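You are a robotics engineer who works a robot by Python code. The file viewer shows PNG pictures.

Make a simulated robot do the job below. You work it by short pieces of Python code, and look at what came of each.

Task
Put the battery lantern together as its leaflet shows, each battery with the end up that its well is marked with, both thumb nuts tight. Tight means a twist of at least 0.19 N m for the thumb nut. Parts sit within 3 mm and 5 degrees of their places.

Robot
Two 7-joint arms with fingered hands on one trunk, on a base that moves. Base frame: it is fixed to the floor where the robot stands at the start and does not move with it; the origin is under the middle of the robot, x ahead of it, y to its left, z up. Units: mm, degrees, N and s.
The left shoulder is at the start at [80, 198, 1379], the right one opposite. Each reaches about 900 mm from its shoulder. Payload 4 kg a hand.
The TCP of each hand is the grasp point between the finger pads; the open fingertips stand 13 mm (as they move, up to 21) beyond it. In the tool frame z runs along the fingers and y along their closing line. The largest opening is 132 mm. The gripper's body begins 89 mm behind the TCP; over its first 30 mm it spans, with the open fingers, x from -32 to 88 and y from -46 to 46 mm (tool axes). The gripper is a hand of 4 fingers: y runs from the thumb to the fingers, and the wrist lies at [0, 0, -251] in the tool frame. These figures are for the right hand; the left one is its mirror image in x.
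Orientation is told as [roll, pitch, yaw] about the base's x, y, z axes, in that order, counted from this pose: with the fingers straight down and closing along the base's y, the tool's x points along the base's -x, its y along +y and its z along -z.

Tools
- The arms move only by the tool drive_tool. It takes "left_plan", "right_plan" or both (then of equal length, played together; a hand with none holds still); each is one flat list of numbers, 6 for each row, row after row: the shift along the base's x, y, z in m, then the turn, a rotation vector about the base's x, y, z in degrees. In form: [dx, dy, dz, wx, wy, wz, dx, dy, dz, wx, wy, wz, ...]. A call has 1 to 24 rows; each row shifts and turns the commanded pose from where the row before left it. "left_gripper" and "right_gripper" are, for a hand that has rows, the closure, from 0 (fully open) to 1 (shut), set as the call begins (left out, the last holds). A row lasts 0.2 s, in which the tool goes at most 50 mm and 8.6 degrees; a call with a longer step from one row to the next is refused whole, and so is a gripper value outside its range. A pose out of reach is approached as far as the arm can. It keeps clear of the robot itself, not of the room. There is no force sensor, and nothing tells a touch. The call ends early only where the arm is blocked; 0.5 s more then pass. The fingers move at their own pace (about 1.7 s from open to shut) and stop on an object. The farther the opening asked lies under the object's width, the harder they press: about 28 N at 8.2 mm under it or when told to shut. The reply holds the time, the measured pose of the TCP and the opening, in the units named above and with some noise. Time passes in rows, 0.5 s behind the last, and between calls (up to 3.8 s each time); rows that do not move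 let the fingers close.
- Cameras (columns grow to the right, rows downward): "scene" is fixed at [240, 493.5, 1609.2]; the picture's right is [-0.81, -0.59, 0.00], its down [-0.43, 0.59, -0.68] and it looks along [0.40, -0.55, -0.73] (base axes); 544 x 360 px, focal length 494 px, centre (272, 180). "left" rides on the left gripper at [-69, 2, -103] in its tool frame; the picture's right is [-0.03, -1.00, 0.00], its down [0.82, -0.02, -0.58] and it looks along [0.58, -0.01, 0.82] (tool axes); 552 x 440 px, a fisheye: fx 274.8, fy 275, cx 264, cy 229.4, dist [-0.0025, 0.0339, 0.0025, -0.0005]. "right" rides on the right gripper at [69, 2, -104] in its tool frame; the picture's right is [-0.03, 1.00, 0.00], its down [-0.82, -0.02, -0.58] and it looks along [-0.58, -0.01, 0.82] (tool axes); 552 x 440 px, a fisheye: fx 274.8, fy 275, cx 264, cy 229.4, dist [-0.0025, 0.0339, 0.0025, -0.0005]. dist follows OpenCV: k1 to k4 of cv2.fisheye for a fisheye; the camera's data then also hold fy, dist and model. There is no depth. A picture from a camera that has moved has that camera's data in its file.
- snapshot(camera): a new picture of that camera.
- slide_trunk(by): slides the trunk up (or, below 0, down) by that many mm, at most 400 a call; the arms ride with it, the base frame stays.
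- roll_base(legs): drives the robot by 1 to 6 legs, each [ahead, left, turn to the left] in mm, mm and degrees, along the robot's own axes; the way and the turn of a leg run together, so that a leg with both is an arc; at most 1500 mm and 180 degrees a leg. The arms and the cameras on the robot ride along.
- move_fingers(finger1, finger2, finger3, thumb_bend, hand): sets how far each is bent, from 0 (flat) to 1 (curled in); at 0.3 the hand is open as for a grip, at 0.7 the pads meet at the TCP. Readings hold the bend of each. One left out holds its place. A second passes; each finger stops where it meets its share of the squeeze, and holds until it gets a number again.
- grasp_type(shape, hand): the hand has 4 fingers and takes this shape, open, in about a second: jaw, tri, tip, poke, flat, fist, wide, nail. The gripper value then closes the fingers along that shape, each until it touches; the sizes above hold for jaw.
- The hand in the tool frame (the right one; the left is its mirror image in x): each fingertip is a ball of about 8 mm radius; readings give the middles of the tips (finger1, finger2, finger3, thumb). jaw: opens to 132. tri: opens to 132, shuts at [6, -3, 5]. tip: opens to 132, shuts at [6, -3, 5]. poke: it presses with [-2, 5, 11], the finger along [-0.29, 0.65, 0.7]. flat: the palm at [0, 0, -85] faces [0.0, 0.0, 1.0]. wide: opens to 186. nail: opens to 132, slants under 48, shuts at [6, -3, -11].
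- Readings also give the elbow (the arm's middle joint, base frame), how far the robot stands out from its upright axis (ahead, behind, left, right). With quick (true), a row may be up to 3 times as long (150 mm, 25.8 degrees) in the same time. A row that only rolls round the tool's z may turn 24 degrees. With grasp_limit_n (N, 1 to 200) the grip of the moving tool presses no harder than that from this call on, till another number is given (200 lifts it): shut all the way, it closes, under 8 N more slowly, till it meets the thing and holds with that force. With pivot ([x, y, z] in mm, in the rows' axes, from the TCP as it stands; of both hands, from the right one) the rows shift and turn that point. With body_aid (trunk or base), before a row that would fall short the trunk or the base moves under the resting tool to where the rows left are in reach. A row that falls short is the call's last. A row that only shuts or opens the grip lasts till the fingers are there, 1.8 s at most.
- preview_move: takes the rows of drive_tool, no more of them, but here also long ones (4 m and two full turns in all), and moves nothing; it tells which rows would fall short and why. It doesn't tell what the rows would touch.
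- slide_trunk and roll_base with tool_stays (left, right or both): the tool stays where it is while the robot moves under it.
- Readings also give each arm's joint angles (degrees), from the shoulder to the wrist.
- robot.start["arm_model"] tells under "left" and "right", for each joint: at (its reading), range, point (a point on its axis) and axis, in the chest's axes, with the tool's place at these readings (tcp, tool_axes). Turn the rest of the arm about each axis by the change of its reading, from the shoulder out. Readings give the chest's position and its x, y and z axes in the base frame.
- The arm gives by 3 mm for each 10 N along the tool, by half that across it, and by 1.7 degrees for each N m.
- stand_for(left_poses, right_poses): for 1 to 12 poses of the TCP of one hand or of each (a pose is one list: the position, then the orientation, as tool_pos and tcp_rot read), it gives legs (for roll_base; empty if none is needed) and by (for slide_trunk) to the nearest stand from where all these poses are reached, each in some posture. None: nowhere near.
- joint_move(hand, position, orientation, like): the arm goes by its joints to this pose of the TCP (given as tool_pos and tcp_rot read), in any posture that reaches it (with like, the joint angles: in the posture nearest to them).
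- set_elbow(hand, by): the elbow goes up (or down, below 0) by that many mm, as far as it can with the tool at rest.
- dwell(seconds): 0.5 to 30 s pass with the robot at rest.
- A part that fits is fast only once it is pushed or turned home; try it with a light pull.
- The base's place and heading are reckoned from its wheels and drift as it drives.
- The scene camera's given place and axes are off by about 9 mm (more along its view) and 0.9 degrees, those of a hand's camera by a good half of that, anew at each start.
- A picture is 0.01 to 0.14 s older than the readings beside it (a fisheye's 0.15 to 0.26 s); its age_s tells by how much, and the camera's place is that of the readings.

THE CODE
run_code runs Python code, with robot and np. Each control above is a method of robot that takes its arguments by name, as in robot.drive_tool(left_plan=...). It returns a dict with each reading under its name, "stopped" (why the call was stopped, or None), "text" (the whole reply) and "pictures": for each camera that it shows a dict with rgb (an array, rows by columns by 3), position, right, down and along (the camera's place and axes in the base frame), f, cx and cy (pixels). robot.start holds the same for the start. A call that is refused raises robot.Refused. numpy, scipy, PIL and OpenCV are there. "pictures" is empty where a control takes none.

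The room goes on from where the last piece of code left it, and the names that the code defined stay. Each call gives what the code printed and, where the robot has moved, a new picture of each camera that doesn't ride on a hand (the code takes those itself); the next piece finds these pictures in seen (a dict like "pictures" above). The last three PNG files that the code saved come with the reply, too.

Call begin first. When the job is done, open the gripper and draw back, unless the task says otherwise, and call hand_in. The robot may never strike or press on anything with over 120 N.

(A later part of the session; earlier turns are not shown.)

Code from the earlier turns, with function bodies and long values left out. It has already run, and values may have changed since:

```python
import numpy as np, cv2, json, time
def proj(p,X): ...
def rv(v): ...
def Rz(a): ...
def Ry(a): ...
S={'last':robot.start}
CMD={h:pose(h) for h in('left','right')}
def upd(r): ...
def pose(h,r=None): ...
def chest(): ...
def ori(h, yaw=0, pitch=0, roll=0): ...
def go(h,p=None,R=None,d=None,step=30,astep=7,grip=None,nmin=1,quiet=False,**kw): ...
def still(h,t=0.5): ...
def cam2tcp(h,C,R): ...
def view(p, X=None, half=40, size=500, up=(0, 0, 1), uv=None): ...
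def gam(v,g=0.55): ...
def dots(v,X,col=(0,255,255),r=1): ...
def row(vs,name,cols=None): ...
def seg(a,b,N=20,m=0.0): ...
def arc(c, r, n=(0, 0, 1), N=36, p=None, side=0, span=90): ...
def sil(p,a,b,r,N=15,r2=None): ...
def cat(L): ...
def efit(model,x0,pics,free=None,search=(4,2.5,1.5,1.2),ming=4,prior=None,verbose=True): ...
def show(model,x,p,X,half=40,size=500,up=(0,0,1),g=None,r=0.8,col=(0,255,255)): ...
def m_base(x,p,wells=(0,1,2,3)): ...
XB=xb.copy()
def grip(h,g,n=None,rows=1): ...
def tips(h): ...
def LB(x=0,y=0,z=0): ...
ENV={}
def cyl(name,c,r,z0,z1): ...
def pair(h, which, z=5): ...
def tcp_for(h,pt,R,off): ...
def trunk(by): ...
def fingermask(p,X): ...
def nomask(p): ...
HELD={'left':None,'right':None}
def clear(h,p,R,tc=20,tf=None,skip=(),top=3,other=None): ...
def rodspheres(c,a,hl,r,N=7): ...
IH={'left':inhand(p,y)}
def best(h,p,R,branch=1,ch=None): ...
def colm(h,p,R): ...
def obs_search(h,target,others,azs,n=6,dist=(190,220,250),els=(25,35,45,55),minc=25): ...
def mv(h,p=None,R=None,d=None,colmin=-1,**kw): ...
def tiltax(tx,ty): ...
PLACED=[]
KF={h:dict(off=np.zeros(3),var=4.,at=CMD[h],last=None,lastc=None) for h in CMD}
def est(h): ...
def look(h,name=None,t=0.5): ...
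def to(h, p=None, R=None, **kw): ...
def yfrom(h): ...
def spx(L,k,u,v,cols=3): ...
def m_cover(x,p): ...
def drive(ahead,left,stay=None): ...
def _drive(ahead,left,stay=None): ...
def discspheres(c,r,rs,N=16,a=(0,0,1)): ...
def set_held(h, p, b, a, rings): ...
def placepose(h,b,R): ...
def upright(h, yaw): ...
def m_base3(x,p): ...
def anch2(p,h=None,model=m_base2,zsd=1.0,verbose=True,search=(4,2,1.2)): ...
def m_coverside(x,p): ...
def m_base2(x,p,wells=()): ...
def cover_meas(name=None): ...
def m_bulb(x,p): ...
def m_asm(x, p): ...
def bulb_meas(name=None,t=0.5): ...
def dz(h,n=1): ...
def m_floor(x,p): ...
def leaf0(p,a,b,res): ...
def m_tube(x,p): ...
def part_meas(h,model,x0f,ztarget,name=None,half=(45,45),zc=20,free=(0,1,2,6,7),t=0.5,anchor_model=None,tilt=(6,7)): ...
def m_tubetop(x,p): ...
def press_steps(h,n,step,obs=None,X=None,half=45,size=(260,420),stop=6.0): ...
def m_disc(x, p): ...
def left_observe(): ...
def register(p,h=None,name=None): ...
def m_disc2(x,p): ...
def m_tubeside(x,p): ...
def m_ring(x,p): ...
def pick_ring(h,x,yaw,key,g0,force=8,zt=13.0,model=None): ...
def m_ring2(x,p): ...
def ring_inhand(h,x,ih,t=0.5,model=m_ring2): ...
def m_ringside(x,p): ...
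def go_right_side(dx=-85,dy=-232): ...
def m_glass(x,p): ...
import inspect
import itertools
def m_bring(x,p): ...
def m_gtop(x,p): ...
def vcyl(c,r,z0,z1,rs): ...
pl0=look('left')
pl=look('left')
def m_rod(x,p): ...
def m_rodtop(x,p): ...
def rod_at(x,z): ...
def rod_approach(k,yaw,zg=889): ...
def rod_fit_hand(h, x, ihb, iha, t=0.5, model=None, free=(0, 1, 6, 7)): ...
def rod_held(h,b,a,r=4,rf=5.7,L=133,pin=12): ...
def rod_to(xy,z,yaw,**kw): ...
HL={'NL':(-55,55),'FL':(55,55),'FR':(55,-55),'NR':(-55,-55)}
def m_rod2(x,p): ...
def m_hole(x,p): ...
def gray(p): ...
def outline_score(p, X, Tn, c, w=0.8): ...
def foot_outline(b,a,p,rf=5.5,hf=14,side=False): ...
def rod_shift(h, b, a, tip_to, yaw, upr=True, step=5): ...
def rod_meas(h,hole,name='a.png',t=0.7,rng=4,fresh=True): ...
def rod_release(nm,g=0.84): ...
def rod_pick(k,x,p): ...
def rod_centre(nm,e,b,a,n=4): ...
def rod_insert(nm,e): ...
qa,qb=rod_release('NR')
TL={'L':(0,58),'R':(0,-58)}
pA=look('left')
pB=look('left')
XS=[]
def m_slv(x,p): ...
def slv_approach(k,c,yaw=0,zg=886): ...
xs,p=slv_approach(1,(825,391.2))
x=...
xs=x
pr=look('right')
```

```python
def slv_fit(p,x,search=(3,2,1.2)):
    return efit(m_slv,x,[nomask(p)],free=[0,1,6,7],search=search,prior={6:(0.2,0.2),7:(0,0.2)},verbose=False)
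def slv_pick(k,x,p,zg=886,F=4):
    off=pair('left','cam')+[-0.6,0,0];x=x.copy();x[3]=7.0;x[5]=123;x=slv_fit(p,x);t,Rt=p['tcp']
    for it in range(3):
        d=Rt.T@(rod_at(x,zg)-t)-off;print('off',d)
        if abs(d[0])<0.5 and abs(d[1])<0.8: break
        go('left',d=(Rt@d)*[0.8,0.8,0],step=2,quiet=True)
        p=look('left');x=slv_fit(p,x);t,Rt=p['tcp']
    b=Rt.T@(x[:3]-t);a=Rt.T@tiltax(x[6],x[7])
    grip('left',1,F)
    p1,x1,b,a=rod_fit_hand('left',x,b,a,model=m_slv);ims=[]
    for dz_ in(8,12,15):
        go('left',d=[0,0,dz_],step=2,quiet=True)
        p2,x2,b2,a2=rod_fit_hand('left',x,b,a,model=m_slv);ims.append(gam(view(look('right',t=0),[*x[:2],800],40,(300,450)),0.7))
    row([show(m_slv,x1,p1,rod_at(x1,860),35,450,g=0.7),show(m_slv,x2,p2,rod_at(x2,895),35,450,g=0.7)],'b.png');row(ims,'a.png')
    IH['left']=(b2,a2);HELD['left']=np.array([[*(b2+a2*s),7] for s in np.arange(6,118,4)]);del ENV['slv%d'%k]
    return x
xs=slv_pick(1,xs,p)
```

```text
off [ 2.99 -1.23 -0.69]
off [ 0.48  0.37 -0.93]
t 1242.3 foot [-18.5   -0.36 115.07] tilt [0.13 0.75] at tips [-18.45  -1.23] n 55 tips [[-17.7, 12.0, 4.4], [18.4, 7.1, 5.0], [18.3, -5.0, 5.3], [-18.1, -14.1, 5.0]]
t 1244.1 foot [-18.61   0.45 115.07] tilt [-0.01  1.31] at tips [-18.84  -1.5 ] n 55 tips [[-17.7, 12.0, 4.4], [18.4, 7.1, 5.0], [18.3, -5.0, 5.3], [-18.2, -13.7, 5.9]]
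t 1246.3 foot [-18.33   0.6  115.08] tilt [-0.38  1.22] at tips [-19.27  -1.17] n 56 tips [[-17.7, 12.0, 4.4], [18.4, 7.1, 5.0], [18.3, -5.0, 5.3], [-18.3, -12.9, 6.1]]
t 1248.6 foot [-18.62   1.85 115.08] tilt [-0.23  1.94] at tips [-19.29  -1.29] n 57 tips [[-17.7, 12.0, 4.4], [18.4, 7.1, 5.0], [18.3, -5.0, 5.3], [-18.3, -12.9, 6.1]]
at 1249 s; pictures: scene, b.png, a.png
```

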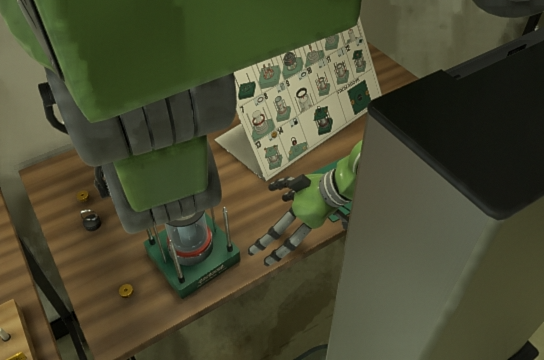

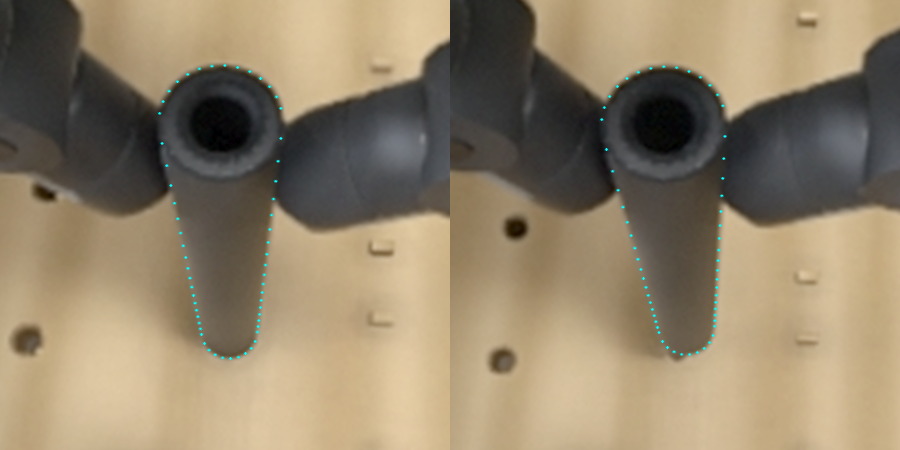

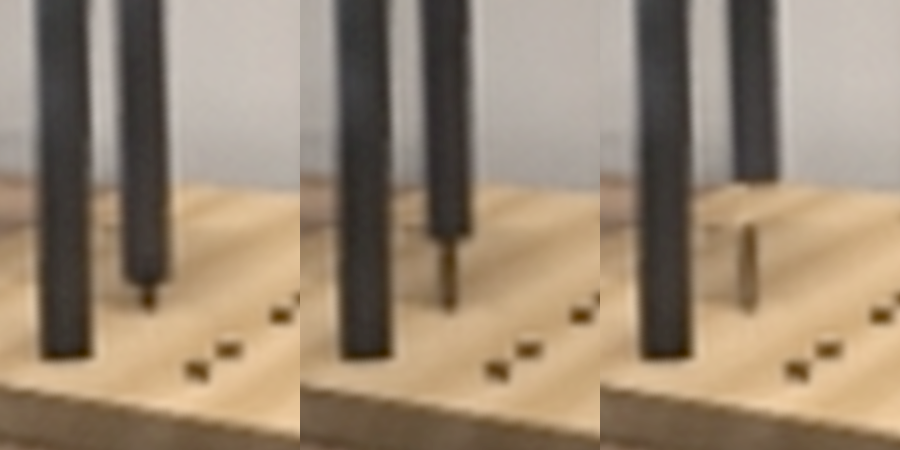

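```python
cyl('peg1',(825,391),3,773,802);cyl('peg0',(780,390),3,773,802)
mv('left',d=[0,0,30],step=10,quiet=True)
mv('right',[520,240,900],[45,42],quiet=True)
trunk(1429-chest()[0][2]-1)
p2,x2,b2,a2=rod_fit_hand('left',xs,*IH['left'],model=m_slv)
for nm,yaw in(('L',112),('R',-68)):
    R=upright('left',yaw);pp=placepose('left',LB(*TL[nm],150),R);print(nm,pp,best('left',pp,R,-1),colm('left',pp,R))
    res=obs_search('right',LB(*TL[nm],146),[(pp,R,19,19)],azs=(20,30,40,50),n=8,dist=(200,230,260),els=(10,16,22),minc=30)
```

```text
chest [ 244.91  271.98 1426.1 ]
t 1252.3 foot [-18.57   1.86 115.08] tilt [-0.28  1.92] at tips [-19.33  -1.25] n 58 tips [[-17.7, 12.0, 4.4], [18.4, 7.1, 5.0], [18.3, -5.0, 5.3], [-18.3, -12.9, 6.1]]
L [ 572.92  469.52 1061.47] (4.3, [1, -61, 89, 87, 71, -160, 92]) (np.float64(4.3), np.float64(1.8), array([   0.67,  -60.7 ,   89.19,   87.07,   71.33, -159.66,   91.86]))
([504.0, 423.0, 1001.0], [20, 69], 200, 10, np.float64(8.7), np.float64(-52.5), (46.4, 'L_rodNR', 'camfing'), (105.7, 'left', 'arm'))
([510.0, 410.0, 1001.0], [30, 69], 200, 10, np.float64(12.8), np.float64(-79.2), (44.4, 'L_rodNR', 'camfing'), (128.2, 'left', 'arm'))
([518.0, 399.0, 1001.0], [40, 69], 200, 10, np.float64(22.1), np.float64(-88.6), (41.1, 'tieR', 'camfing'), (154.7, 'left', 'arm'))
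([528.0, 389.0, 1001.0], [50, 69], 200, 10, np.float64(22.0), np.float64(-60.4), (34.4, 'tieR', 'camfing'), (176.8, 'left', 'arm'))
([510.0, 425.0, 984.0], [20, 51], 200, 16, np.float64(17.8), np.float64(-42.5), (32.2, 'L_rodNR', 'camfing'), (44.1, 'left', 'arm'))
([510.0, 425.0, 1009.0], [20, 63], 200, 16, np.float64(12.2), np.float64(-51.3), (48.6, 'left:farfing', 'farfing'), (72.5, 'left', 'arm'))
([516.0, 414.0, 1009.0], [30, 63], 200, 16, np.float64(16.8), np.float64(-35.7), (50.9, 'left:farfing', 'farfing'), (97.0, 'left', 'arm'))
([523.0, 403.0, 1009.0], [40, 63], 200, 16, np.float64(25.8), np.float64(-93.0), (47.2, 'tieR', 'camfing'), (125.3, 'left', 'arm'))
R [ 598.68  317.48 1061.47] (5.0, [-30, -46, 90, 72, 63, -153, -64]) (np.float64(5.0), np.float64(-58.1), array([ -30.3 ,  -43.23,   85.4 ,   75.38,   68.16, -159.18,  -58.83]))
([518.0, 308.0, 951.0], [20, 45], 200, 10, np.float64(26.0), np.float64(-99.3), (47.4, 'L_bring', 'farfing'), (132.7, 'left', 'arm'))
([520.0, 308.0, 976.0], [20, 57], 200, 10, np.float64(16.8), np.float64(-105.8), (58.4, 'L_rodNR', 'camfing'), (153.7, 'left', 'arm'))
([518.0, 308.0, 1001.0], [20, 69], 200, 10, np.float64(7.5), np.float64(-101.0), (56.8, 'left:farfing', 'farfing'), (178.5, 'left', 'arm'))
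([524.0, 295.0, 951.0], [30, 45], 200, 10, np.float64(19.8), np.float64(-95.4), (46.8, 'L_rodNR', 'farfing'), (163.3, 'left', 'arm'))
([526.0, 296.0, 976.0], [30, 57], 200, 10, np.float64(20.8), np.float64(-117.3), (53.1, 'L_rodNR', 'camfing'), (189.2, 'left', 'arm'))
([524.0, 295.0, 1001.0], [30, 69], 200, 10, np.float64(15.6), np.float64(-127.8), (55.3, 'left:farfing', 'farfing'), (214.3, 'left', 'arm'))
([532.0, 284.0, 951.0], [40, 45], 200, 10, np.float64(16.9), np.float64(-63.6), (41.9, 'L_rodNR', 'farfing'), (189.0, 'left', 'arm'))
([534.0, 285.0, 976.0], [40, 57], 200, 10, np.float64(13.5), np.float64(-111.5), (50.2, 'L_rodNR', 'camfing'), (217.9, 'left', 'arm'))
at 1252 s; pictures: scene
```

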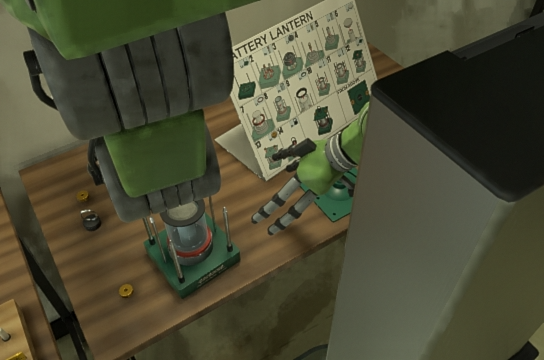

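```python
def obs_slide(nm,yaw,azs):
    R=upright('left',yaw);pp=placepose('left',LB(*TL[nm],150),R);out=[]
    for az,el,D,off in itertools.product(azs,(14,18,22),(190,215,240,265),(0,12)):
        dv=Rz(az)@Ry(el)@np.array([1.,0,0]);Ro=ori('right',az,54.7-(el-off));p=cam2tcp('right',LB(*TL[nm],146)-dv*D,Ro)
        m,col,q=colm('right',p,Ro)
        if m<10: continue
        c=min([clear('right',p-[0,0,z],Ro,74,top=1)[0] for z in(0,80,158)]+[clear('right',p,Ro,74,other=(pp,R,19,19),top=1)[0]])
        if c[0]>22: out.append((D+el,p.round().tolist(),[az,round(54.7-(el-off))],float(m),c,q.round().tolist()))
    out.sort(key=lambda a:a[0])
    for o in out[:6]: print(o)
obs_slide('L',112,(25,32,40));print();obs_slide('R',-68,(25,35,45))
```

```text
(279, [450.0, 390.0, 973.0], [25, 41], 11.9, (28.6, 'L_rodNR', 'farfing'), [-95.0, -55.0, 70.0, 79.0, -9.0, -96.0, 11.0])
(283, [452.0, 391.0, 983.0], [25, 37], 15.4, (25.9, 'L_rodNR', 'farfing'), [-92.0, -54.0, 71.0, 82.0, -3.0, -100.0, 7.0])
(287, [455.0, 392.0, 992.0], [25, 33], 18.9, (22.6, 'L_rodNR', 'farfing'), [-88.0, -52.0, 71.0, 84.0, 4.0, -105.0, 4.0])

(204, [547.0, 289.0, 979.0], [45, 53], 17.4, (24.5, 'base', 'camfing'), [-42.0, -65.0, 39.0, 112.0, 15.0, -39.0, -86.0])
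(208, [549.0, 291.0, 984.0], [45, 49], 17.5, (24.4, 'L_rodNR', 'farfing'), [-42.0, -65.0, 43.0, 112.0, 16.0, -48.0, -82.0])
(212, [545.0, 301.0, 988.0], [35, 45], 17.6, (22.2, 'base', 'camfing'), [-59.0, -64.0, 48.0, 110.0, -4.0, -63.0, -43.0])
(212, [551.0, 293.0, 988.0], [45, 45], 17.3, (24.1, 'L_rodNR', 'farfing'), [-42.0, -64.0, 46.0, 112.0, 18.0, -58.0, -78.0])
(229, [512.0, 297.0, 985.0], [25, 53], 20.0, (38.2, 'base', 'camfing'), [-87.0, -65.0, 48.0, 105.0, -27.0, -79.0, 6.0])
(229, [520.0, 284.0, 985.0], [35, 53], 14.2, (39.6, 'L_rodNR', 'farfing'), [-71.0, -62.0, 30.0, 119.0, -24.0, -57.0, -23.0])
at 1252 s; pictures: none, as the robot has not moved
```

```python
po,Ro=np.array([455,380,985.]),ori('right',32,40)
print(colm('right',po,Ro),[clear('right',po-[0,0,z],Ro,74,top=1)[0] for z in(0,80,158)])
mv('right',[500,290,985],[40,40],quiet=True);mv('right',po,Ro)
rod_to((820,395),952,20);rod_to((700,440),953,70);rod_to((640,450),953,112)
rod_to(LB(*TL['L'],0),952,112)
qa=anch2(look('left',t=1),'left',zsd=0.2);qb=anch2(look('right',t=0),'left',zsd=1.0)
T0=LB(*TL['L'],143.5)
va=gam(view(qa,T0,40,500),0.7);vb=gam(view(qb,T0,30,500),0.7)
for v in(va,vb): dots(v,cat(sil(v,LB(*TL['L'],0),T0,3,20)+[arc(T0,3,N=12)])[0],(255,0,255),0.8)
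row([va,vb],'a.png');row([show(m_base2,XB,qa,LB(),110,500,g=0.7),show(m_base2,XB,qb,LB(),110,500,g=0.7)],'b.png')
```

```text
(np.float64(15.6), np.float64(-25.2), array([-91.4 , -60.18,  67.85,  88.38,  -8.07, -90.6 ,  -1.04])) [(56.5, 'L_rodNR', 'camfing'), (17.1, 'L_rodNR', 'farfing'), (17.1, 'L_rodNR', 'farfing')]
right pos [453.93 379.29 985.8 ] ypr [31.84 39.8   0.2 ] err [-1.07 -0.71  0.8 ] open 131.9 q [-91, -46, 46, 105, -2, -101, -1] t 1255.1
Traceback (most recent call last):
  File "code211", line 6, in <module>
    qa=anch2(look('left',t=1),'left',zsd=0.2);qb=anch2(look('right',t=0),'left',zsd=1.0)
  File "code110", line 12, in anch2
    x=efit(model,XB,[pp],free=[0,1,2],search=search,prior={2:(XB[2],zsd),0:(XB[0],3),1:(XB[1],3)},verbose=False)
  File "code25", line 56, in efit
    r=least_squares(f,x[free],loss='cauchy',f_scale=max(0.25,s/5),max_nfev=15,diff_step=None);x[free]=r.x
  File "code25", line 51, in f
    e=[((proj(p,cat(model(z,p))[0])-o[0])*o[1]).sum(1)*(1 if raw else o[2]) for p,o in zip(pics,obs)]
         ~~~~~~~~~~~~~~~~~~~~~~~~~~^~~~~
ValueError: operands could not be broadcast together with shapes (128,2) (120,2)
at 1264 s; pictures: scene
```

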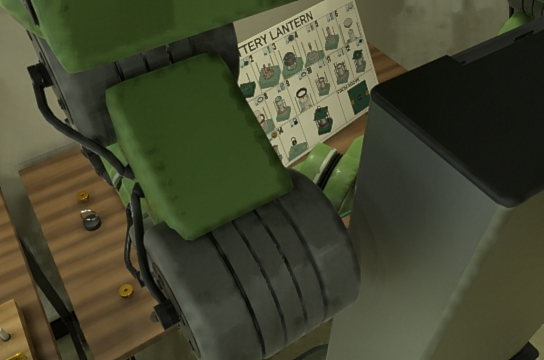

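```python
qa=look('left',t=1);qb=look('right',t=0)
T0=LB(*TL['L'],143.5)
va=gam(view(qa,T0,40,500),0.7);vb=gam(view(qb,T0,30,500),0.7)
for v in(va,vb): dots(v,cat(sil(v,LB(*TL['L'],0),T0,3,20)+[arc(T0,3,N=12)])[0],(255,0,255),0.8)
row([va,vb],'a.png')
```

```text
at 1265 s; pictures: scene, a.png
```

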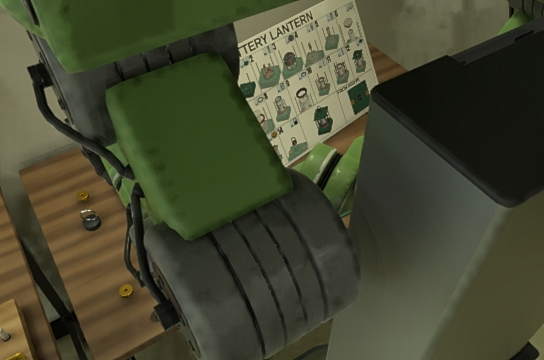

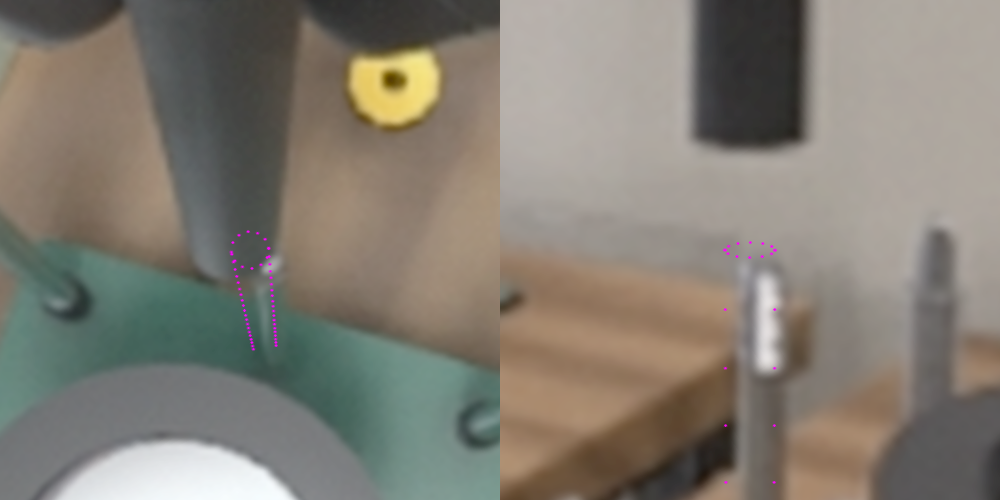

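```python
try:
    qa2=anch2(qa,'left',zsd=0.2);qb2=anch2(qb,'left',zsd=1.0)
    row([show(m_base2,XB,qa2,LB(),110,500,g=0.7),show(m_base2,XB,qb2,LB(),110,500,g=0.7)],'b.png')
except Exception as ex: print('ERR',ex)
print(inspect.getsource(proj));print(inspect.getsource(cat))
t_,R=qa['tcp'];x0=xs.copy();x0[:3]=t_+R@IH['left'][0];x0[6:8]=np.degrees((R@IH['left'][1])[:2])
x1=efit(m_slv,x0,[nomask(qa)],free=[0,1,6,7],search=(5,3,1.5));print(R.T@(x1[:3]-t_),IH['left'],tips('left'))
row([show(m_slv,x1,qa,rod_at(x1,1000),45,500,g=0.7),show(m_slv,x1,qb,rod_at(x1,990),70,500,g=0.7)],'a.png')
```

```text
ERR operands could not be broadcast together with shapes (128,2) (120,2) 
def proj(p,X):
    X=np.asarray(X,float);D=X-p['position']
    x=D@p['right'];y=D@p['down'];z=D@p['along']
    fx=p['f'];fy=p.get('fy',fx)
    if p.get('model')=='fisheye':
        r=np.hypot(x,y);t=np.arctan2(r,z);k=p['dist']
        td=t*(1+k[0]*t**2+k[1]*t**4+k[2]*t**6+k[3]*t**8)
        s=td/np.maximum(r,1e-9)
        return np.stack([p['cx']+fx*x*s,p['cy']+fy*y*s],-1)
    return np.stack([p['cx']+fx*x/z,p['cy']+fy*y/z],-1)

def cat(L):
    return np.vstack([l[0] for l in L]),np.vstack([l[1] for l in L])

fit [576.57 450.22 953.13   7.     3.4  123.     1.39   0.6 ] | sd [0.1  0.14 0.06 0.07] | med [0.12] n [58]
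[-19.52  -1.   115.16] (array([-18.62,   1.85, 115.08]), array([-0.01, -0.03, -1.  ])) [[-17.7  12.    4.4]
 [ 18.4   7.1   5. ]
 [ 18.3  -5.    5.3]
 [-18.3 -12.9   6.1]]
at 1265 s; pictures: a.png
```

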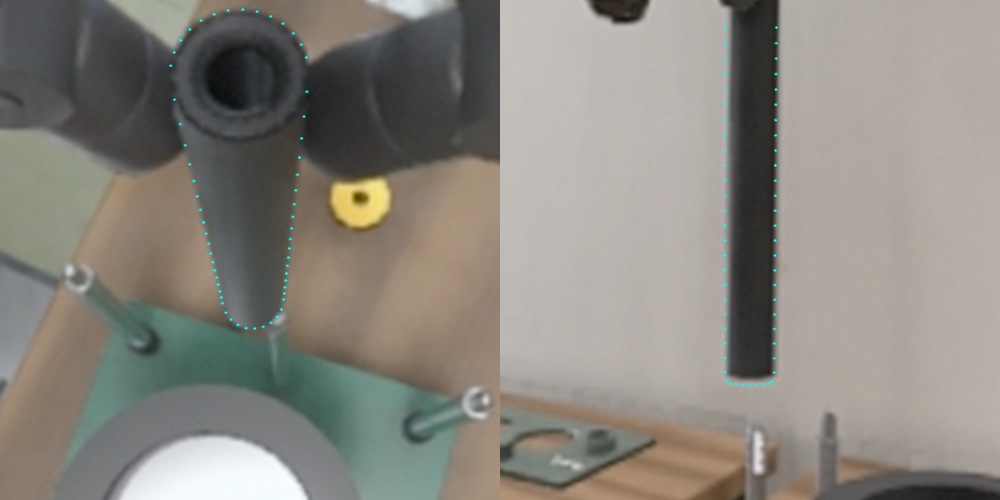

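```python
import traceback
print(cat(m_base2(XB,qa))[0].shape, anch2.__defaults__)
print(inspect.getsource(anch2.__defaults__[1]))
for q_ in(qa,qb):
    try: anch2(q_,'left',zsd=0.2)
    except Exception: print(traceback.format_exc()[-700:])
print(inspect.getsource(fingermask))
```

```text
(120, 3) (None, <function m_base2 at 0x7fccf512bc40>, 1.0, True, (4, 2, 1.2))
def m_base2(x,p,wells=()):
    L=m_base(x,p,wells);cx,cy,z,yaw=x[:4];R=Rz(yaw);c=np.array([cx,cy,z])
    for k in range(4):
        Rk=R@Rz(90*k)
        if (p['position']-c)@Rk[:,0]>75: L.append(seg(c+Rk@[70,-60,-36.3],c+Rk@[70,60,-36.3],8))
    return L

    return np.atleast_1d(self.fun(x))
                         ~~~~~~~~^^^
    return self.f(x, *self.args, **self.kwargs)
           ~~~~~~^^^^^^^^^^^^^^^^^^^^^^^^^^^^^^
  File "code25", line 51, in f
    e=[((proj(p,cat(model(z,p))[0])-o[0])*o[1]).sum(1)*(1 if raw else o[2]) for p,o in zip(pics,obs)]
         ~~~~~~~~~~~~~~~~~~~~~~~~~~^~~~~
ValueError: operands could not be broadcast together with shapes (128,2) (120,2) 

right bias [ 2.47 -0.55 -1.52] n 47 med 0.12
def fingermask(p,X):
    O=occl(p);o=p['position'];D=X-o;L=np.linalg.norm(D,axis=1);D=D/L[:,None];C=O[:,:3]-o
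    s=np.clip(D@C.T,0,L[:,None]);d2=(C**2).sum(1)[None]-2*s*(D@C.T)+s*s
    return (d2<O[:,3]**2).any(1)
at 1265 s; pictures: none, as the robot has not moved
```

```python
def m_base2(x,p,wells=()):
    L=m_base(x,p,wells);cx,cy,z,yaw=x[:4];R=Rz(yaw);c=np.array([cx,cy,z])
    for k in range(4):
        Rk=R@Rz(90*k)
        if (p['position']-XB[:3])@(Rz(XB[3]+90*k)[:,0])>75: L.append(seg(c+Rk@[70,-60,-36.3],c+Rk@[70,60,-36.3],8))
    return L
def m_base4(x,p):
    # outline of the base and the feet of the corner rods
    cx,cy,z,yaw=x[:4];R=Rz(yaw);c=np.array([cx,cy,z]);L=m_base2(x,p)[4:]
    for a,b in HL.values():
        f=c+R@[a,b,0];L+=[arc(f,5.6,(0,0,1),8,p,1,70)]+sil(p,f+[0,0,1.5],f+[0,0,12],5.6,4)
    return L
S['placed_save']=list(PLACED)
PLACED[:]=[a for a in PLACED if not(len(a)==22 and a[0,3]==5)]
for nm in HL: PLACED.append(rodspheres(LB(*HL[nm],78),np.array([0,0,1.]),55,4.3,22))
anch2.__defaults__=(None,m_base4,1.0,True,(4,2,1.2))
qa2=anch2(qa,'left',zsd=0.2);qb2=anch2(qb,'left',zsd=1.0)
row([show(m_base4,XB,qa2,LB(),110,500,g=0.7),show(m_base4,XB,qb2,LB(),110,500,g=0.7)],'b.png')
va=gam(view(qa2,T0,15,500),0.7);vb=gam(view(qb2,T0,15,500),0.7)
for v in(va,vb): dots(v,cat(sil(v,LB(*TL['L'],0),T0,2.8,60)+[arc(T0,2.8,N=12)])[0],(255,0,255),0.8)
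row([va,vb],'a.png')
```

```text
left bias [ 3.04 -0.52 -0.9 ] n 77 med 0.17
right bias [ 2.15 -0.7  -0.83] n 92 med 0.21
at 1265 s; pictures: b.png, a.png
```

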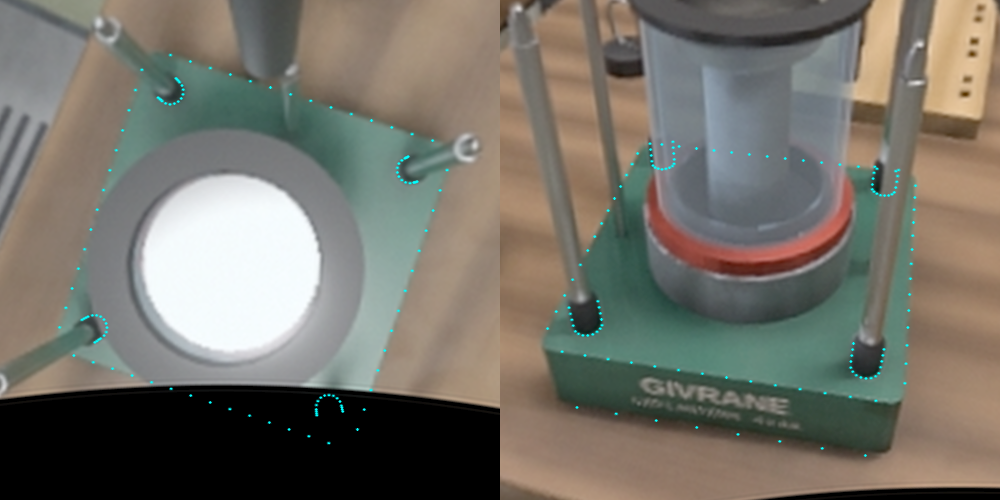

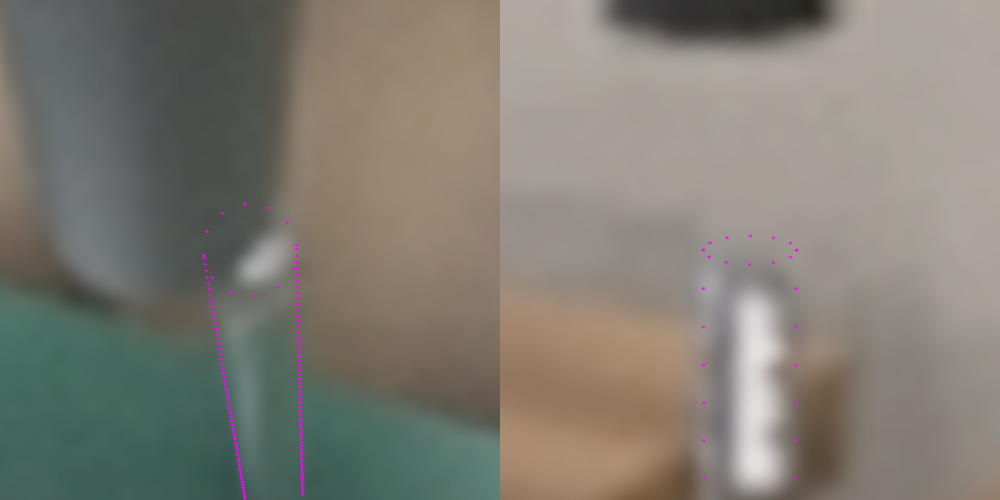

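```python
def slv_meas(nm,name='a.png',t=1.0,fresh=True,zt=142.5):
    S['holder']='left';T0=LB(*TL[nm],zt)
    if fresh: S['qa']=anch2(look('left',t=t),'left',zsd=0.2,verbose=False);S['qb']=anch2(look('right',t=0),'left',zsd=1.0,verbose=False)
    qa,qb=S['qa'],S['qb'];t_,R=qa['tcp'];x0=xs.copy();x0[:3]=t_+R@IH['left'][0];x0[6:8]=np.degrees((R@IH['left'][1])[:2])
    x1=efit(m_slv,x0,[nomask(qa)],free=[0,1,6,7],search=(5,3,1.5),verbose=False);ih=(R.T@(x1[:3]-t_),R.T@tiltax(*x1[6:8]))
    x2=efit(m_slv,x1,[nomask(qa),qb],free=[0,1,2,6,7],search=(3,2,1.2),verbose=False);a=tiltax(*x2[6:8])
    n=[int(o[3].sum()) for o in S['fit']['obs']];med=[round(float(np.median(abs(e[o[3]]))),2) for e,o in zip(S['fit']['e'],S['fit']['obs']) if o[3].any()]
    print('end-top',x2[:3]-T0,'tilt',x2[6:8],'| holder only',x1[:3]-T0,x1[6:8],'grip',(rod_at(x2,x2[2]+110)-T0)[:2],n,med,'bias',qa['bias'],qb['bias'])
    va=show(m_slv,x2,qa,x2[:3],22,450,g=0.7);vb=show(m_slv,x2,qb,x2[:3],22,450,g=0.7)
    for v in(va,vb): dots(v,cat(sil(v,LB(*TL[nm],0),LB(*TL[nm],min(zt,x2[2]-XB[2])),2.8,50))[0],(255,0,255),0.8)
    if name: row([va,vb],name)
    IH['left']=ih;HELD['left']=np.array([[*(ih[0]+ih[1]*s),7] for s in np.arange(6,118,4)])
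    return x2[:3]-T0,x2[:3].copy(),a
def slv_shift(b,a,tgt,k=1.0):
    t_=S['qa']['tcp'][0];dR=rv(np.degrees(np.cross(a,[0,0,1]))*k);newt=np.array(tgt)-dR@(b-t_)
    mv('left',CMD['left'][0]+newt-t_,dR@CMD['left'][1],step=3,quiet=True,minc=-1,skip=['tieL','tieR'])
S['qa'],S['qb']=qa2,qb2
e,b,a=slv_meas('L',fresh=False,name=None)
T0=LB(*TL['L'],142.5)
slv_shift(b,a,T0+[0,0,5])
e,b,a=slv_meas('L')
```

```text
end-top [-5.15 -0.43 16.88] tilt [1.55 0.22] | holder only [-5.3  -0.34 15.04] [1.39 0.6 ] grip [-2.18 -0.02] [58, 55] [0.15, 0.13] bias [ 3.04 -0.52 -0.9 ] [ 2.15 -0.7  -0.83]
end-top [-0.12 -0.33  3.19] tilt [ 0.44 -0.1 ] | holder only [-0.3  -0.04  1.19] [0.28 0.22] grip [ 0.73 -0.53] [58, 57] [0.15, 0.19] bias [ 2.02 -0.42 -0.02] [ 2.08 -0.72 -0.8 ]
at 1267 s; pictures: scene, a.png
```

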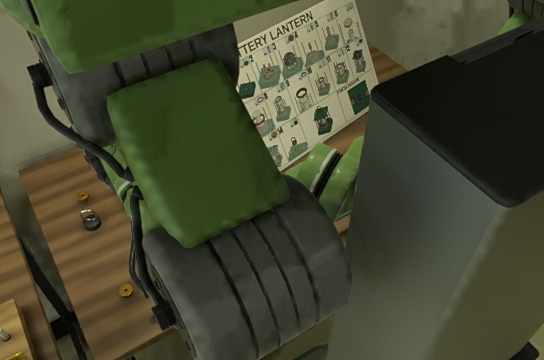

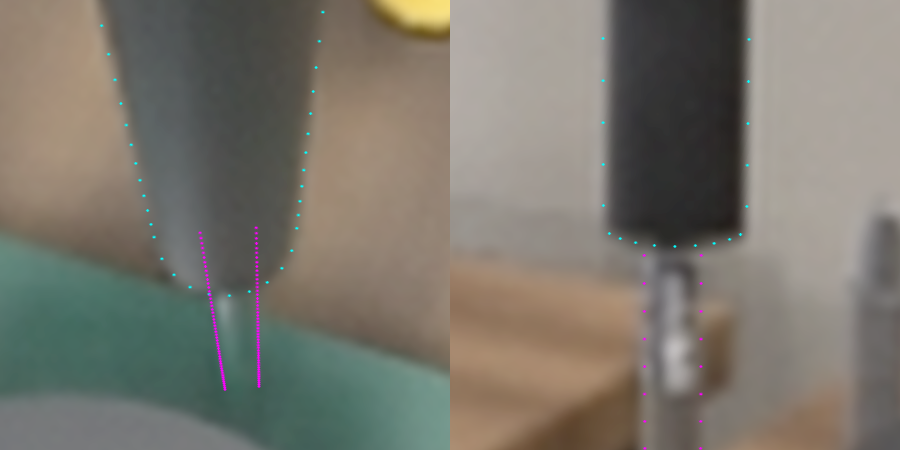

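```python
def tslide(by):
    z0=chest()[0][2];upd(robot.slide_trunk(by=by));dz_=chest()[0][2]-z0
    if S['last']['stopped']: print('STOP',S['last']['stopped'])
    for h in CMD:
        CMD[h]=(CMD[h][0]+[0,0,dz_],CMD[h][1]);KF[h]['at']=CMD[h];KF[h]['last']=pose(h)[0];KF[h]['lastc']=None
    print('trunk',round(dz_,1),'read-cmd',pose('left')[0]-CMD['left'][0],'t',S['last']['time_s'])
print(pose('left')[0]-CMD['left'][0])
tslide(-7);e,b,a=slv_meas('L','b.png',t=0.5)
if abs(e[2]+4)<2 and np.linalg.norm(e[:2])<1.5:
    tslide(-12);e,b,a=slv_meas('L',t=0.5)
```

```text
[-1.5  -0.68 -0.83]
trunk -5.6 read-cmd [-1.07 -0.41 -2.43] t 1268.0
end-top [ 0.09 -0.25 -3.19] tilt [ 0.35 -0.15] | holder only [-0.03 -0.12 -4.94] [0.18 0.19] grip [ 0.75 -0.54] [59, 57] [0.15, 0.27] bias [ 2.08 -0.37  0.11] [ 1.92 -0.55 -0.55]
trunk -12.4 read-cmd [-2.12 -1.03 -2.03] t 1269.4
end-top [ -0.42  -0.19 -15.21] tilt [ 0.42 -0.29] | holder only [ -0.54  -0.03 -17.51] [0.19 0.15] grip [ 0.38 -0.76] [57, 57] [0.14, 0.23] bias [ 2.46 -0.34 -0.01] [ 2.11 -0.53 -1.23]
at 1270 s; pictures: scene, b.png, a.png
```

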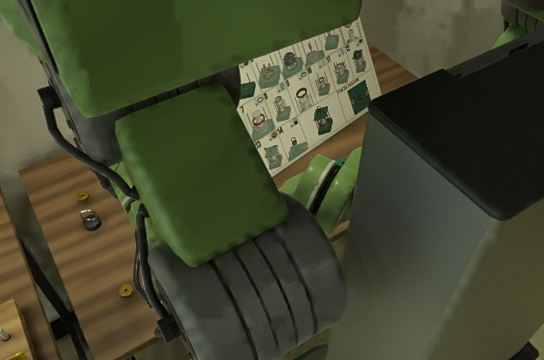

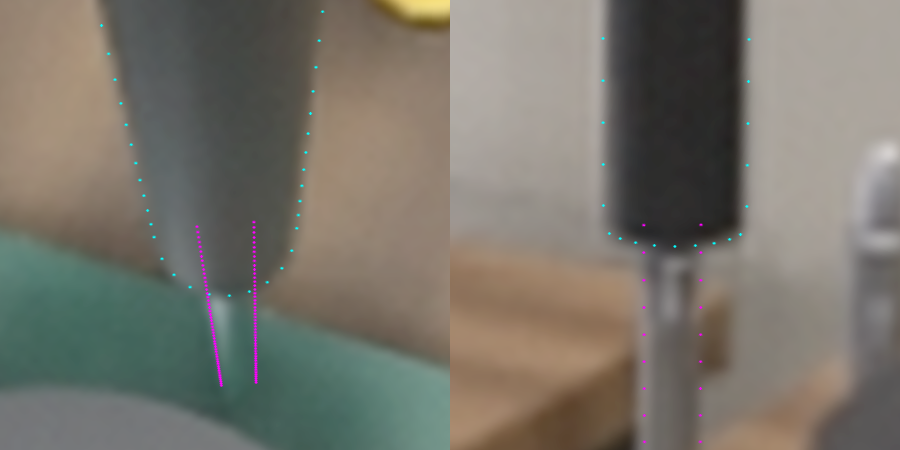

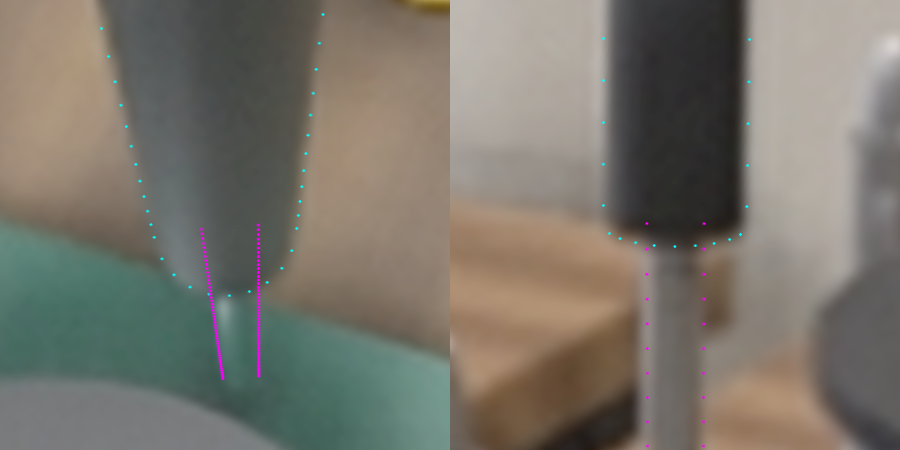

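```python
for k in range(3):
    z=e[2];print([clear(h,CMD[h][0]-[0,0,40],CMD[h][1],tc=np.abs(tips(h)[:,1]).max(),top=1,skip=['held','tieL']) for h in CMD])
    tslide(-40);e,b,a=slv_meas('L',t=0.5)
    if abs(e[2]-z+40)>3 or np.linalg.norm(e[:2])>1.6: print('odd');break
```

```text
[[(62.6, 'L_rodFL', 'camfing')], [(17.3, 'L_rodNR', 'farfing')]]
trunk -38.9 read-cmd [-3.24  0.47 -1.73] t 1271.1
end-top [ -0.15   0.25 -54.98] tilt [ 0.51 -0.34] | holder only [ -0.24   0.38 -56.71] [ 0.34 -0.  ] grip [ 0.84 -0.39] [58, 57] [0.1, 0.19] bias [ 2.02 -0.59  0.07] [ 1.97 -0.61 -0.02]
[[(29.3, 'L_bring', 'camfing')], [(17.0, 'L_rodNR', 'farfing')]]
trunk -39.6 read-cmd [-1.61  0.14 -2.63] t 1272.7
end-top [ -0.7    0.82 -95.48] tilt [ 0.6  -0.39] | holder only [ -0.78   0.94 -96.93] [ 0.47 -0.11] grip [0.44 0.08] [57, 57] [0.11, 0.23] bias [ 2.17 -1.12  0.36] [ 1.17 -0.5   0.56]
[[(6.6, 'L_bring', 'camfing')], [(17.0, 'L_rodNR', 'farfing')]]
trunk -42.4 read-cmd [-2.48 -0.1   0.07] t 1274.3
end-top [   0.44   -0.48 -135.98] tilt [ 0.13 -0.05] | holder only [   0.4     0.29 -138.91] [-0.23  0.28] grip [ 0.69 -0.59] [41, 57] [0.26, 0.31] bias [ 2.17 -1.08  0.01] [ 1.47 -0.27 -1.38]
at 1275 s; pictures: scene, a.png
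```

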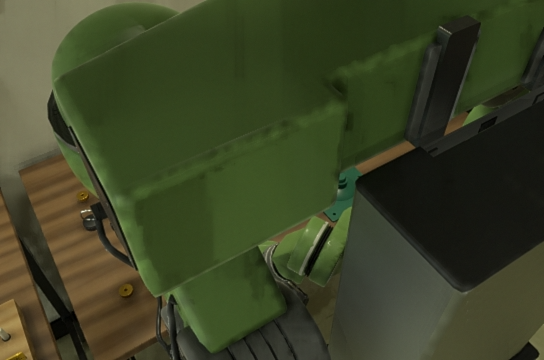

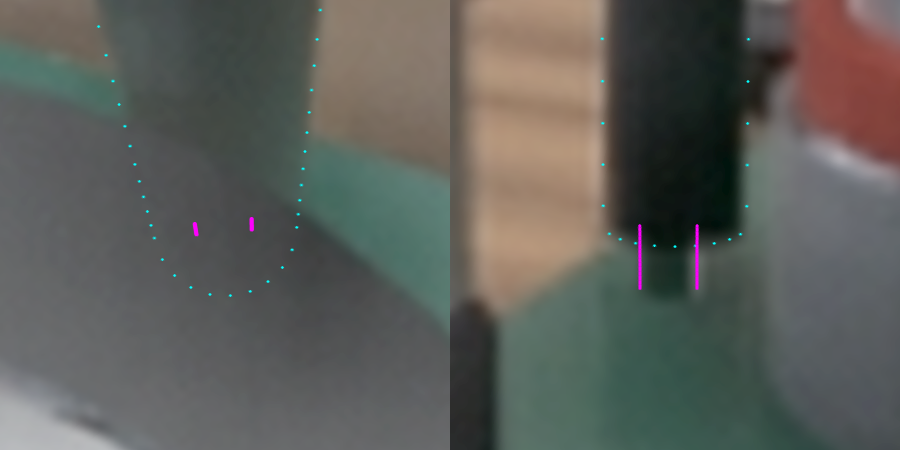

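```python
def slv_finish(nm,e):
    B=LB(*TL[nm],0);tslide(-(142.5+e[2])-0.3)
    im1=gam(view(look('right'),B+[0,0,10],25,400),0.7)
    print(clear('left',*est('left'),tc=18.5,top=2,skip=['held','tie'+nm]))
    grip('left',0.84);still('left');HELD['left']=None;print(tips('left').tolist())
    tslide(20);tslide(50)
    cyl('L_slv'+nm,B,7,796,919.5)
    qb=anch2(look('right'),'left',verbose=False);x=xs.copy();x[:3]=B;x[6:8]=0
    v=show(m_slv,x,qb,B+[0,0,70],80,(400,400),g=0.7);dots(v,arc(B+[0,0,122.5],7,N=12)[0],r=0.8)
    row([im1,gam(view(qb,B+[0,0,10],25,400),0.7),gam(view(qb,B+[0,0,125],25,400),0.7),v],'a.png',cols=2)
    PLACED.append(rodspheres(B+[0,0,62],np.array([0,0,1.]),62,7.2,18))
slv_finish('L',e)
```

```text
trunk -5.0 read-cmd [-2.04 -0.14 -2.33] t 1275.7
[(6.9, 'L_rodFL', 'camfing'), (7.0, 'L_bring', 'camfing')]
[[-17.7, 17.6, 6.0], [18.9, 17.7, 5.7], [17.2, -18.7, 5.4], [-18.3, -17.2, 5.0]]
trunk 16.8 read-cmd [-2.35 -0.15  0.47] t 1279.1
trunk 49.1 read-cmd [-1.53  0.49  2.47] t 1280.3
at 1281 s; pictures: scene, a.png
```

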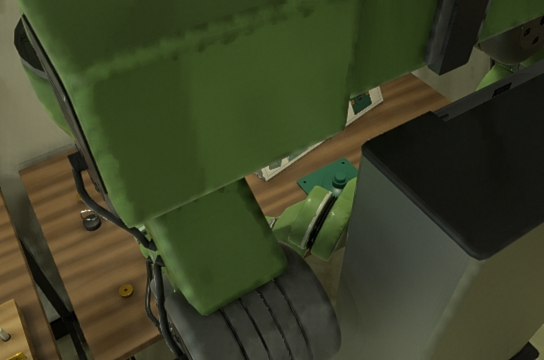

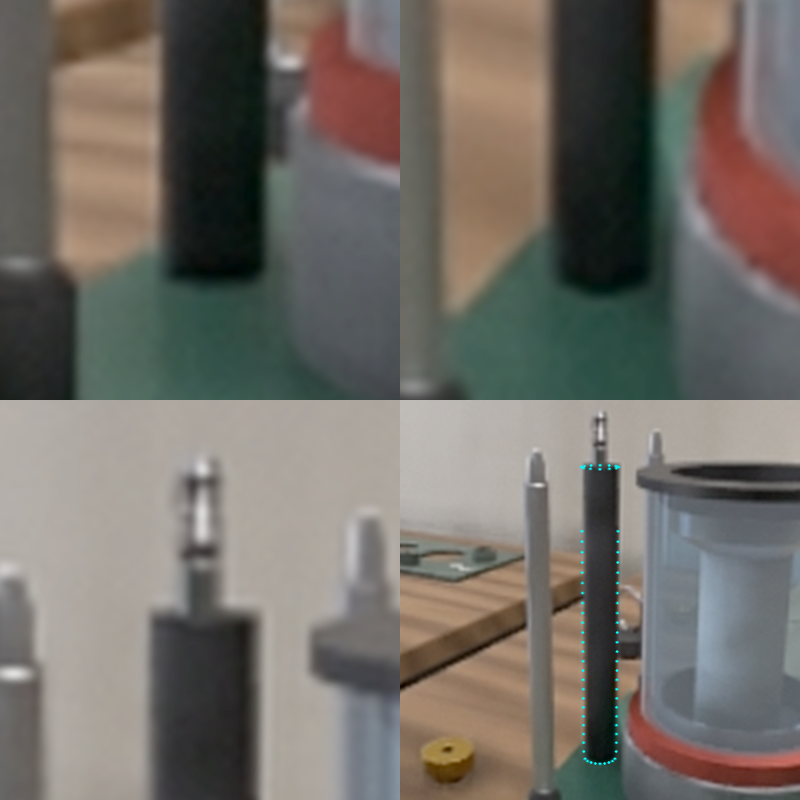

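```python
tslide(45)
mv('left',[700,430,1000],[40,0],quiet=True);mv('left',[798,391,965],[0,0],quiet=True)
mv('right',[500,280,950],[40,42],quiet=True);mv('right',[510,250,900],[42,42],quiet=True)
def slv_approach(k,c,yaw=0,zg=886):
    key='slv%d'%k;R=ori('left',yaw);off=pair('left','cam')+[-0.6,0,0];S['holder']='left'
    x=np.array([*c,775,7.0,3.4,123,0,0.]);ps=[]
    grip('left',0.82)
    for z in(938,910,zg):
        to('left',tcp_for('left',[*rod_at(x,zg)[:2],z],R,off),R,skip=[key] if z<930 else [],step=20 if z>930 else 8,quiet=True,minc=2)
        p=look('left');ps.append(p);x=slv_fit(p,x,(4,2.5,1.2))
        t,Rt=p['tcp'];d=Rt.T@(rod_at(x,zg)-t)-off;print(z,x[[0,1,5,6,7]],'slv-pair (tool)',d[:2],'n',S['fit']['obs'][0][3].sum())
    row([show(m_slv,x,ps[0],rod_at(x,850),35,450,g=0.7),show(m_slv,x,ps[1],rod_at(x,860),35,450,g=0.7),show(m_slv,x,p,rod_at(x,860),35,450,g=0.7)],'a.png')
    return x,p
xs,p=slv_approach(0,(780.5,390.2))
```

```text
trunk 45.1 read-cmd [-3.36  1.06  1.27] t 1282.0
938 [780.28 390.51 123.     0.1    0.04] slv-pair (tool) [0.08 0.68] n 59
910 [779.84 390.36 123.     0.23   0.01] slv-pair (tool) [0.06 0.78] n 58
886 [780.17 390.49 123.     0.23   0.01] slv-pair (tool) [-0.03 -0.27] n 58
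at 1294 s; pictures: scene, a.png
```

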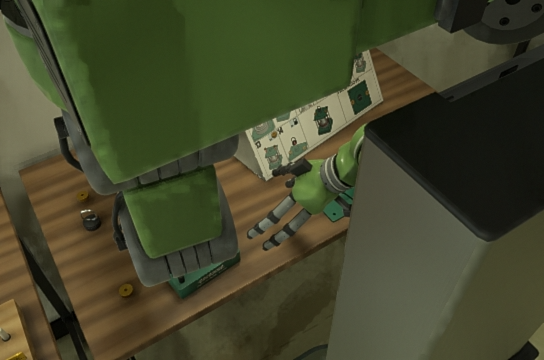

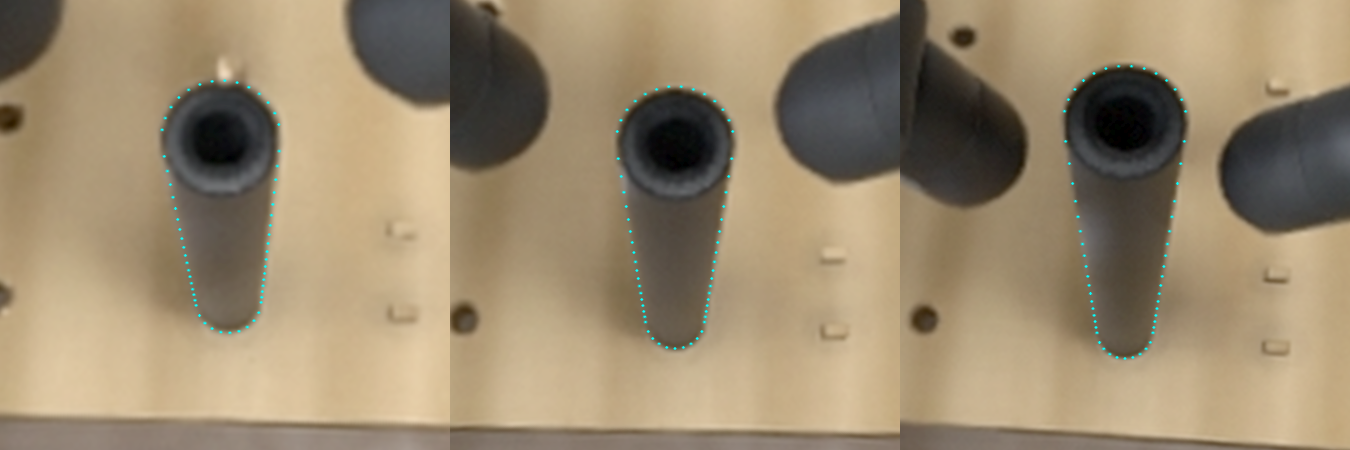

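```python
xs=slv_pick(0,xs,p)
```

```text
off [-0.03 -0.27 -0.15]
t 1295.7 foot [-19.02  -0.18 115.85] tilt [-0.18  0.74] at tips [-19.38  -1.8 ] n 58 tips [[-18.8, 12.3, 4.9], [17.6, 6.8, 5.0], [18.3, -5.1, 4.5], [-18.0, -14.4, 5.3]]
t 1297.5 foot [-19.73  -0.18 115.85] tilt [0.12 0.74] at tips [-19.5  -1.8] n 58 tips [[-18.8, 12.3, 4.9], [17.6, 6.8, 5.0], [18.3, -5.1, 4.5], [-18.0, -14.4, 5.3]]
t 1299.6 foot [-19.64   1.01 115.84] tilt [0.03 1.41] at tips [-19.59  -1.92] n 57 tips [[-18.0, 11.1, 5.8], [17.6, 6.8, 5.0], [18.3, -5.1, 4.5], [-18.0, -14.4, 5.3]]
t 1301.9 foot [-19.27   0.99 115.85] tilt [-0.17  1.51] at tips [-19.62  -1.94] n 56 tips [[-18.0, 11.1, 5.8], [17.6, 6.8, 5.0], [18.3, -5.1, 4.5], [-18.0, -14.4, 5.3]]
at 1302 s; pictures: scene, b.png, a.png
```

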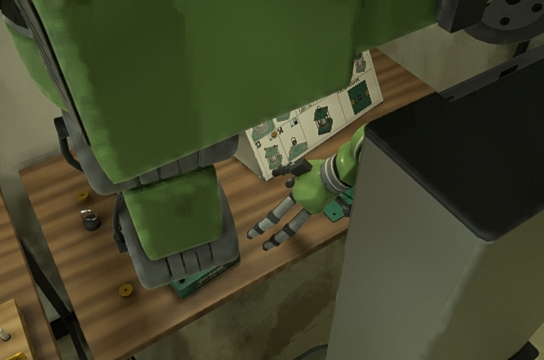

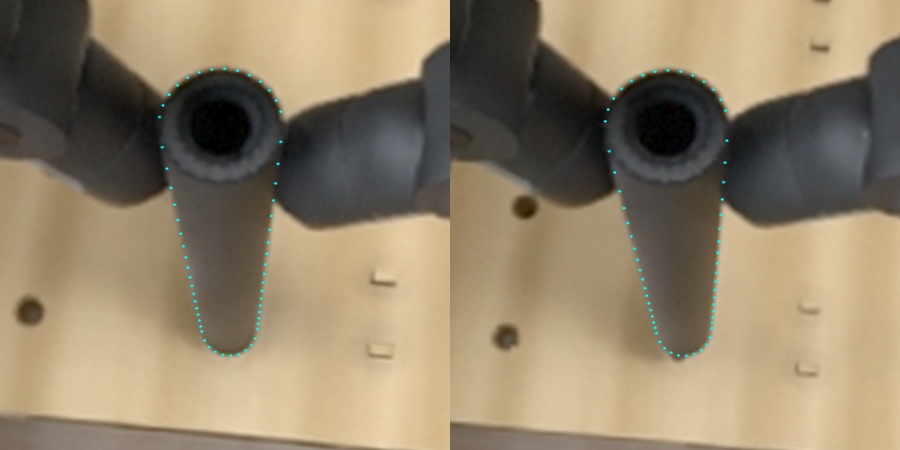

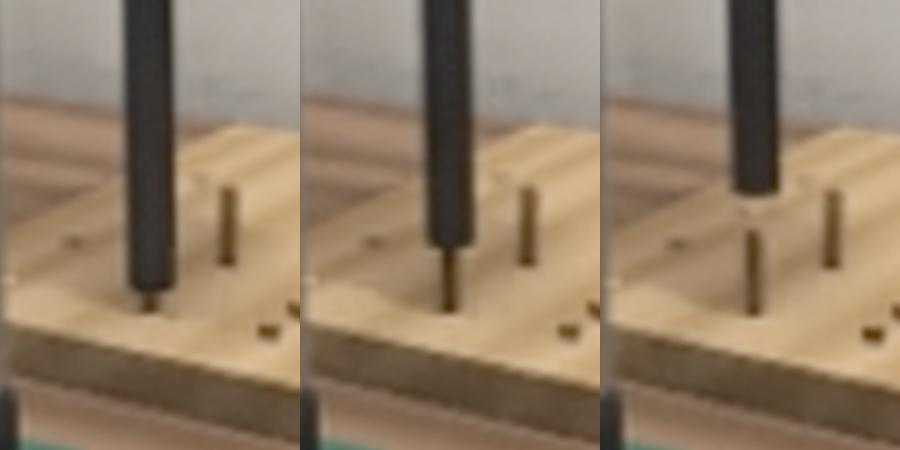

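```python
mv('left',d=[0,0,30],step=10,quiet=True)
tslide(1429-chest()[0][2]-1)
po,Ro=np.array([512,280,985.]),ori('right',32,46)
print(colm('right',po,Ro),[clear('right',po-[0,0,z],Ro,74,top=1)[0] for z in(0,80,158)])
mv('right',po,Ro)
rod_to((770,385),952,-10);rod_to((680,345),953,-68)
rod_to(LB(*TL['R'],0),952,-68)
e,b,a=slv_meas('R','b.png')
T0=LB(*TL['R'],142.5)
if np.linalg.norm(e[:2])<8:
    slv_shift(b,a,T0+[0,0,6])
    e,b,a=slv_meas('R')
```

```text
trunk 56.9 read-cmd [-2.11 -1.39  2.01] t 1304.5
(np.float64(13.4), np.float64(-112.6), array([-71.7 , -63.35,  37.5 , 117.9 , -14.15, -68.38, -22.28])) [(69.8, 'L_rodNR', 'camfing'), (42.1, 'L_rodNR', 'farfing'), (42.1, 'L_rodNR', 'farfing')]
right pos [513.09 278.15 993.3 ] ypr [31.74 45.8  -0.1 ] err [ 1.09 -1.85  8.3 ] open 131.9 q [-71, -63, 36, 122, -11, -72, -23] t 1305.4
end-top [-4.02 -0.85 17.85] tilt [0.54 0.37] | holder only [-3.22 -1.67 16.1 ] [0.4  0.36] grip [-2.98 -0.14] [57, 53] [0.32, 0.38] bias [ 1.89  1.09 -0.07] [ 1.49 -1.21 -1.18]
end-top [-0.56  0.22  6.76] tilt [ 0.33 -0.07] | holder only [ 1.12 -1.19  4.05] [-0.1  0. ] grip [0.07 0.09] [45, 46] [0.22, 0.3] bias [ 0.99  1.62 -0.06] [ 1.62 -1.17 -1.32]
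at 1314 s; pictures: scene, b.png, a.png
```

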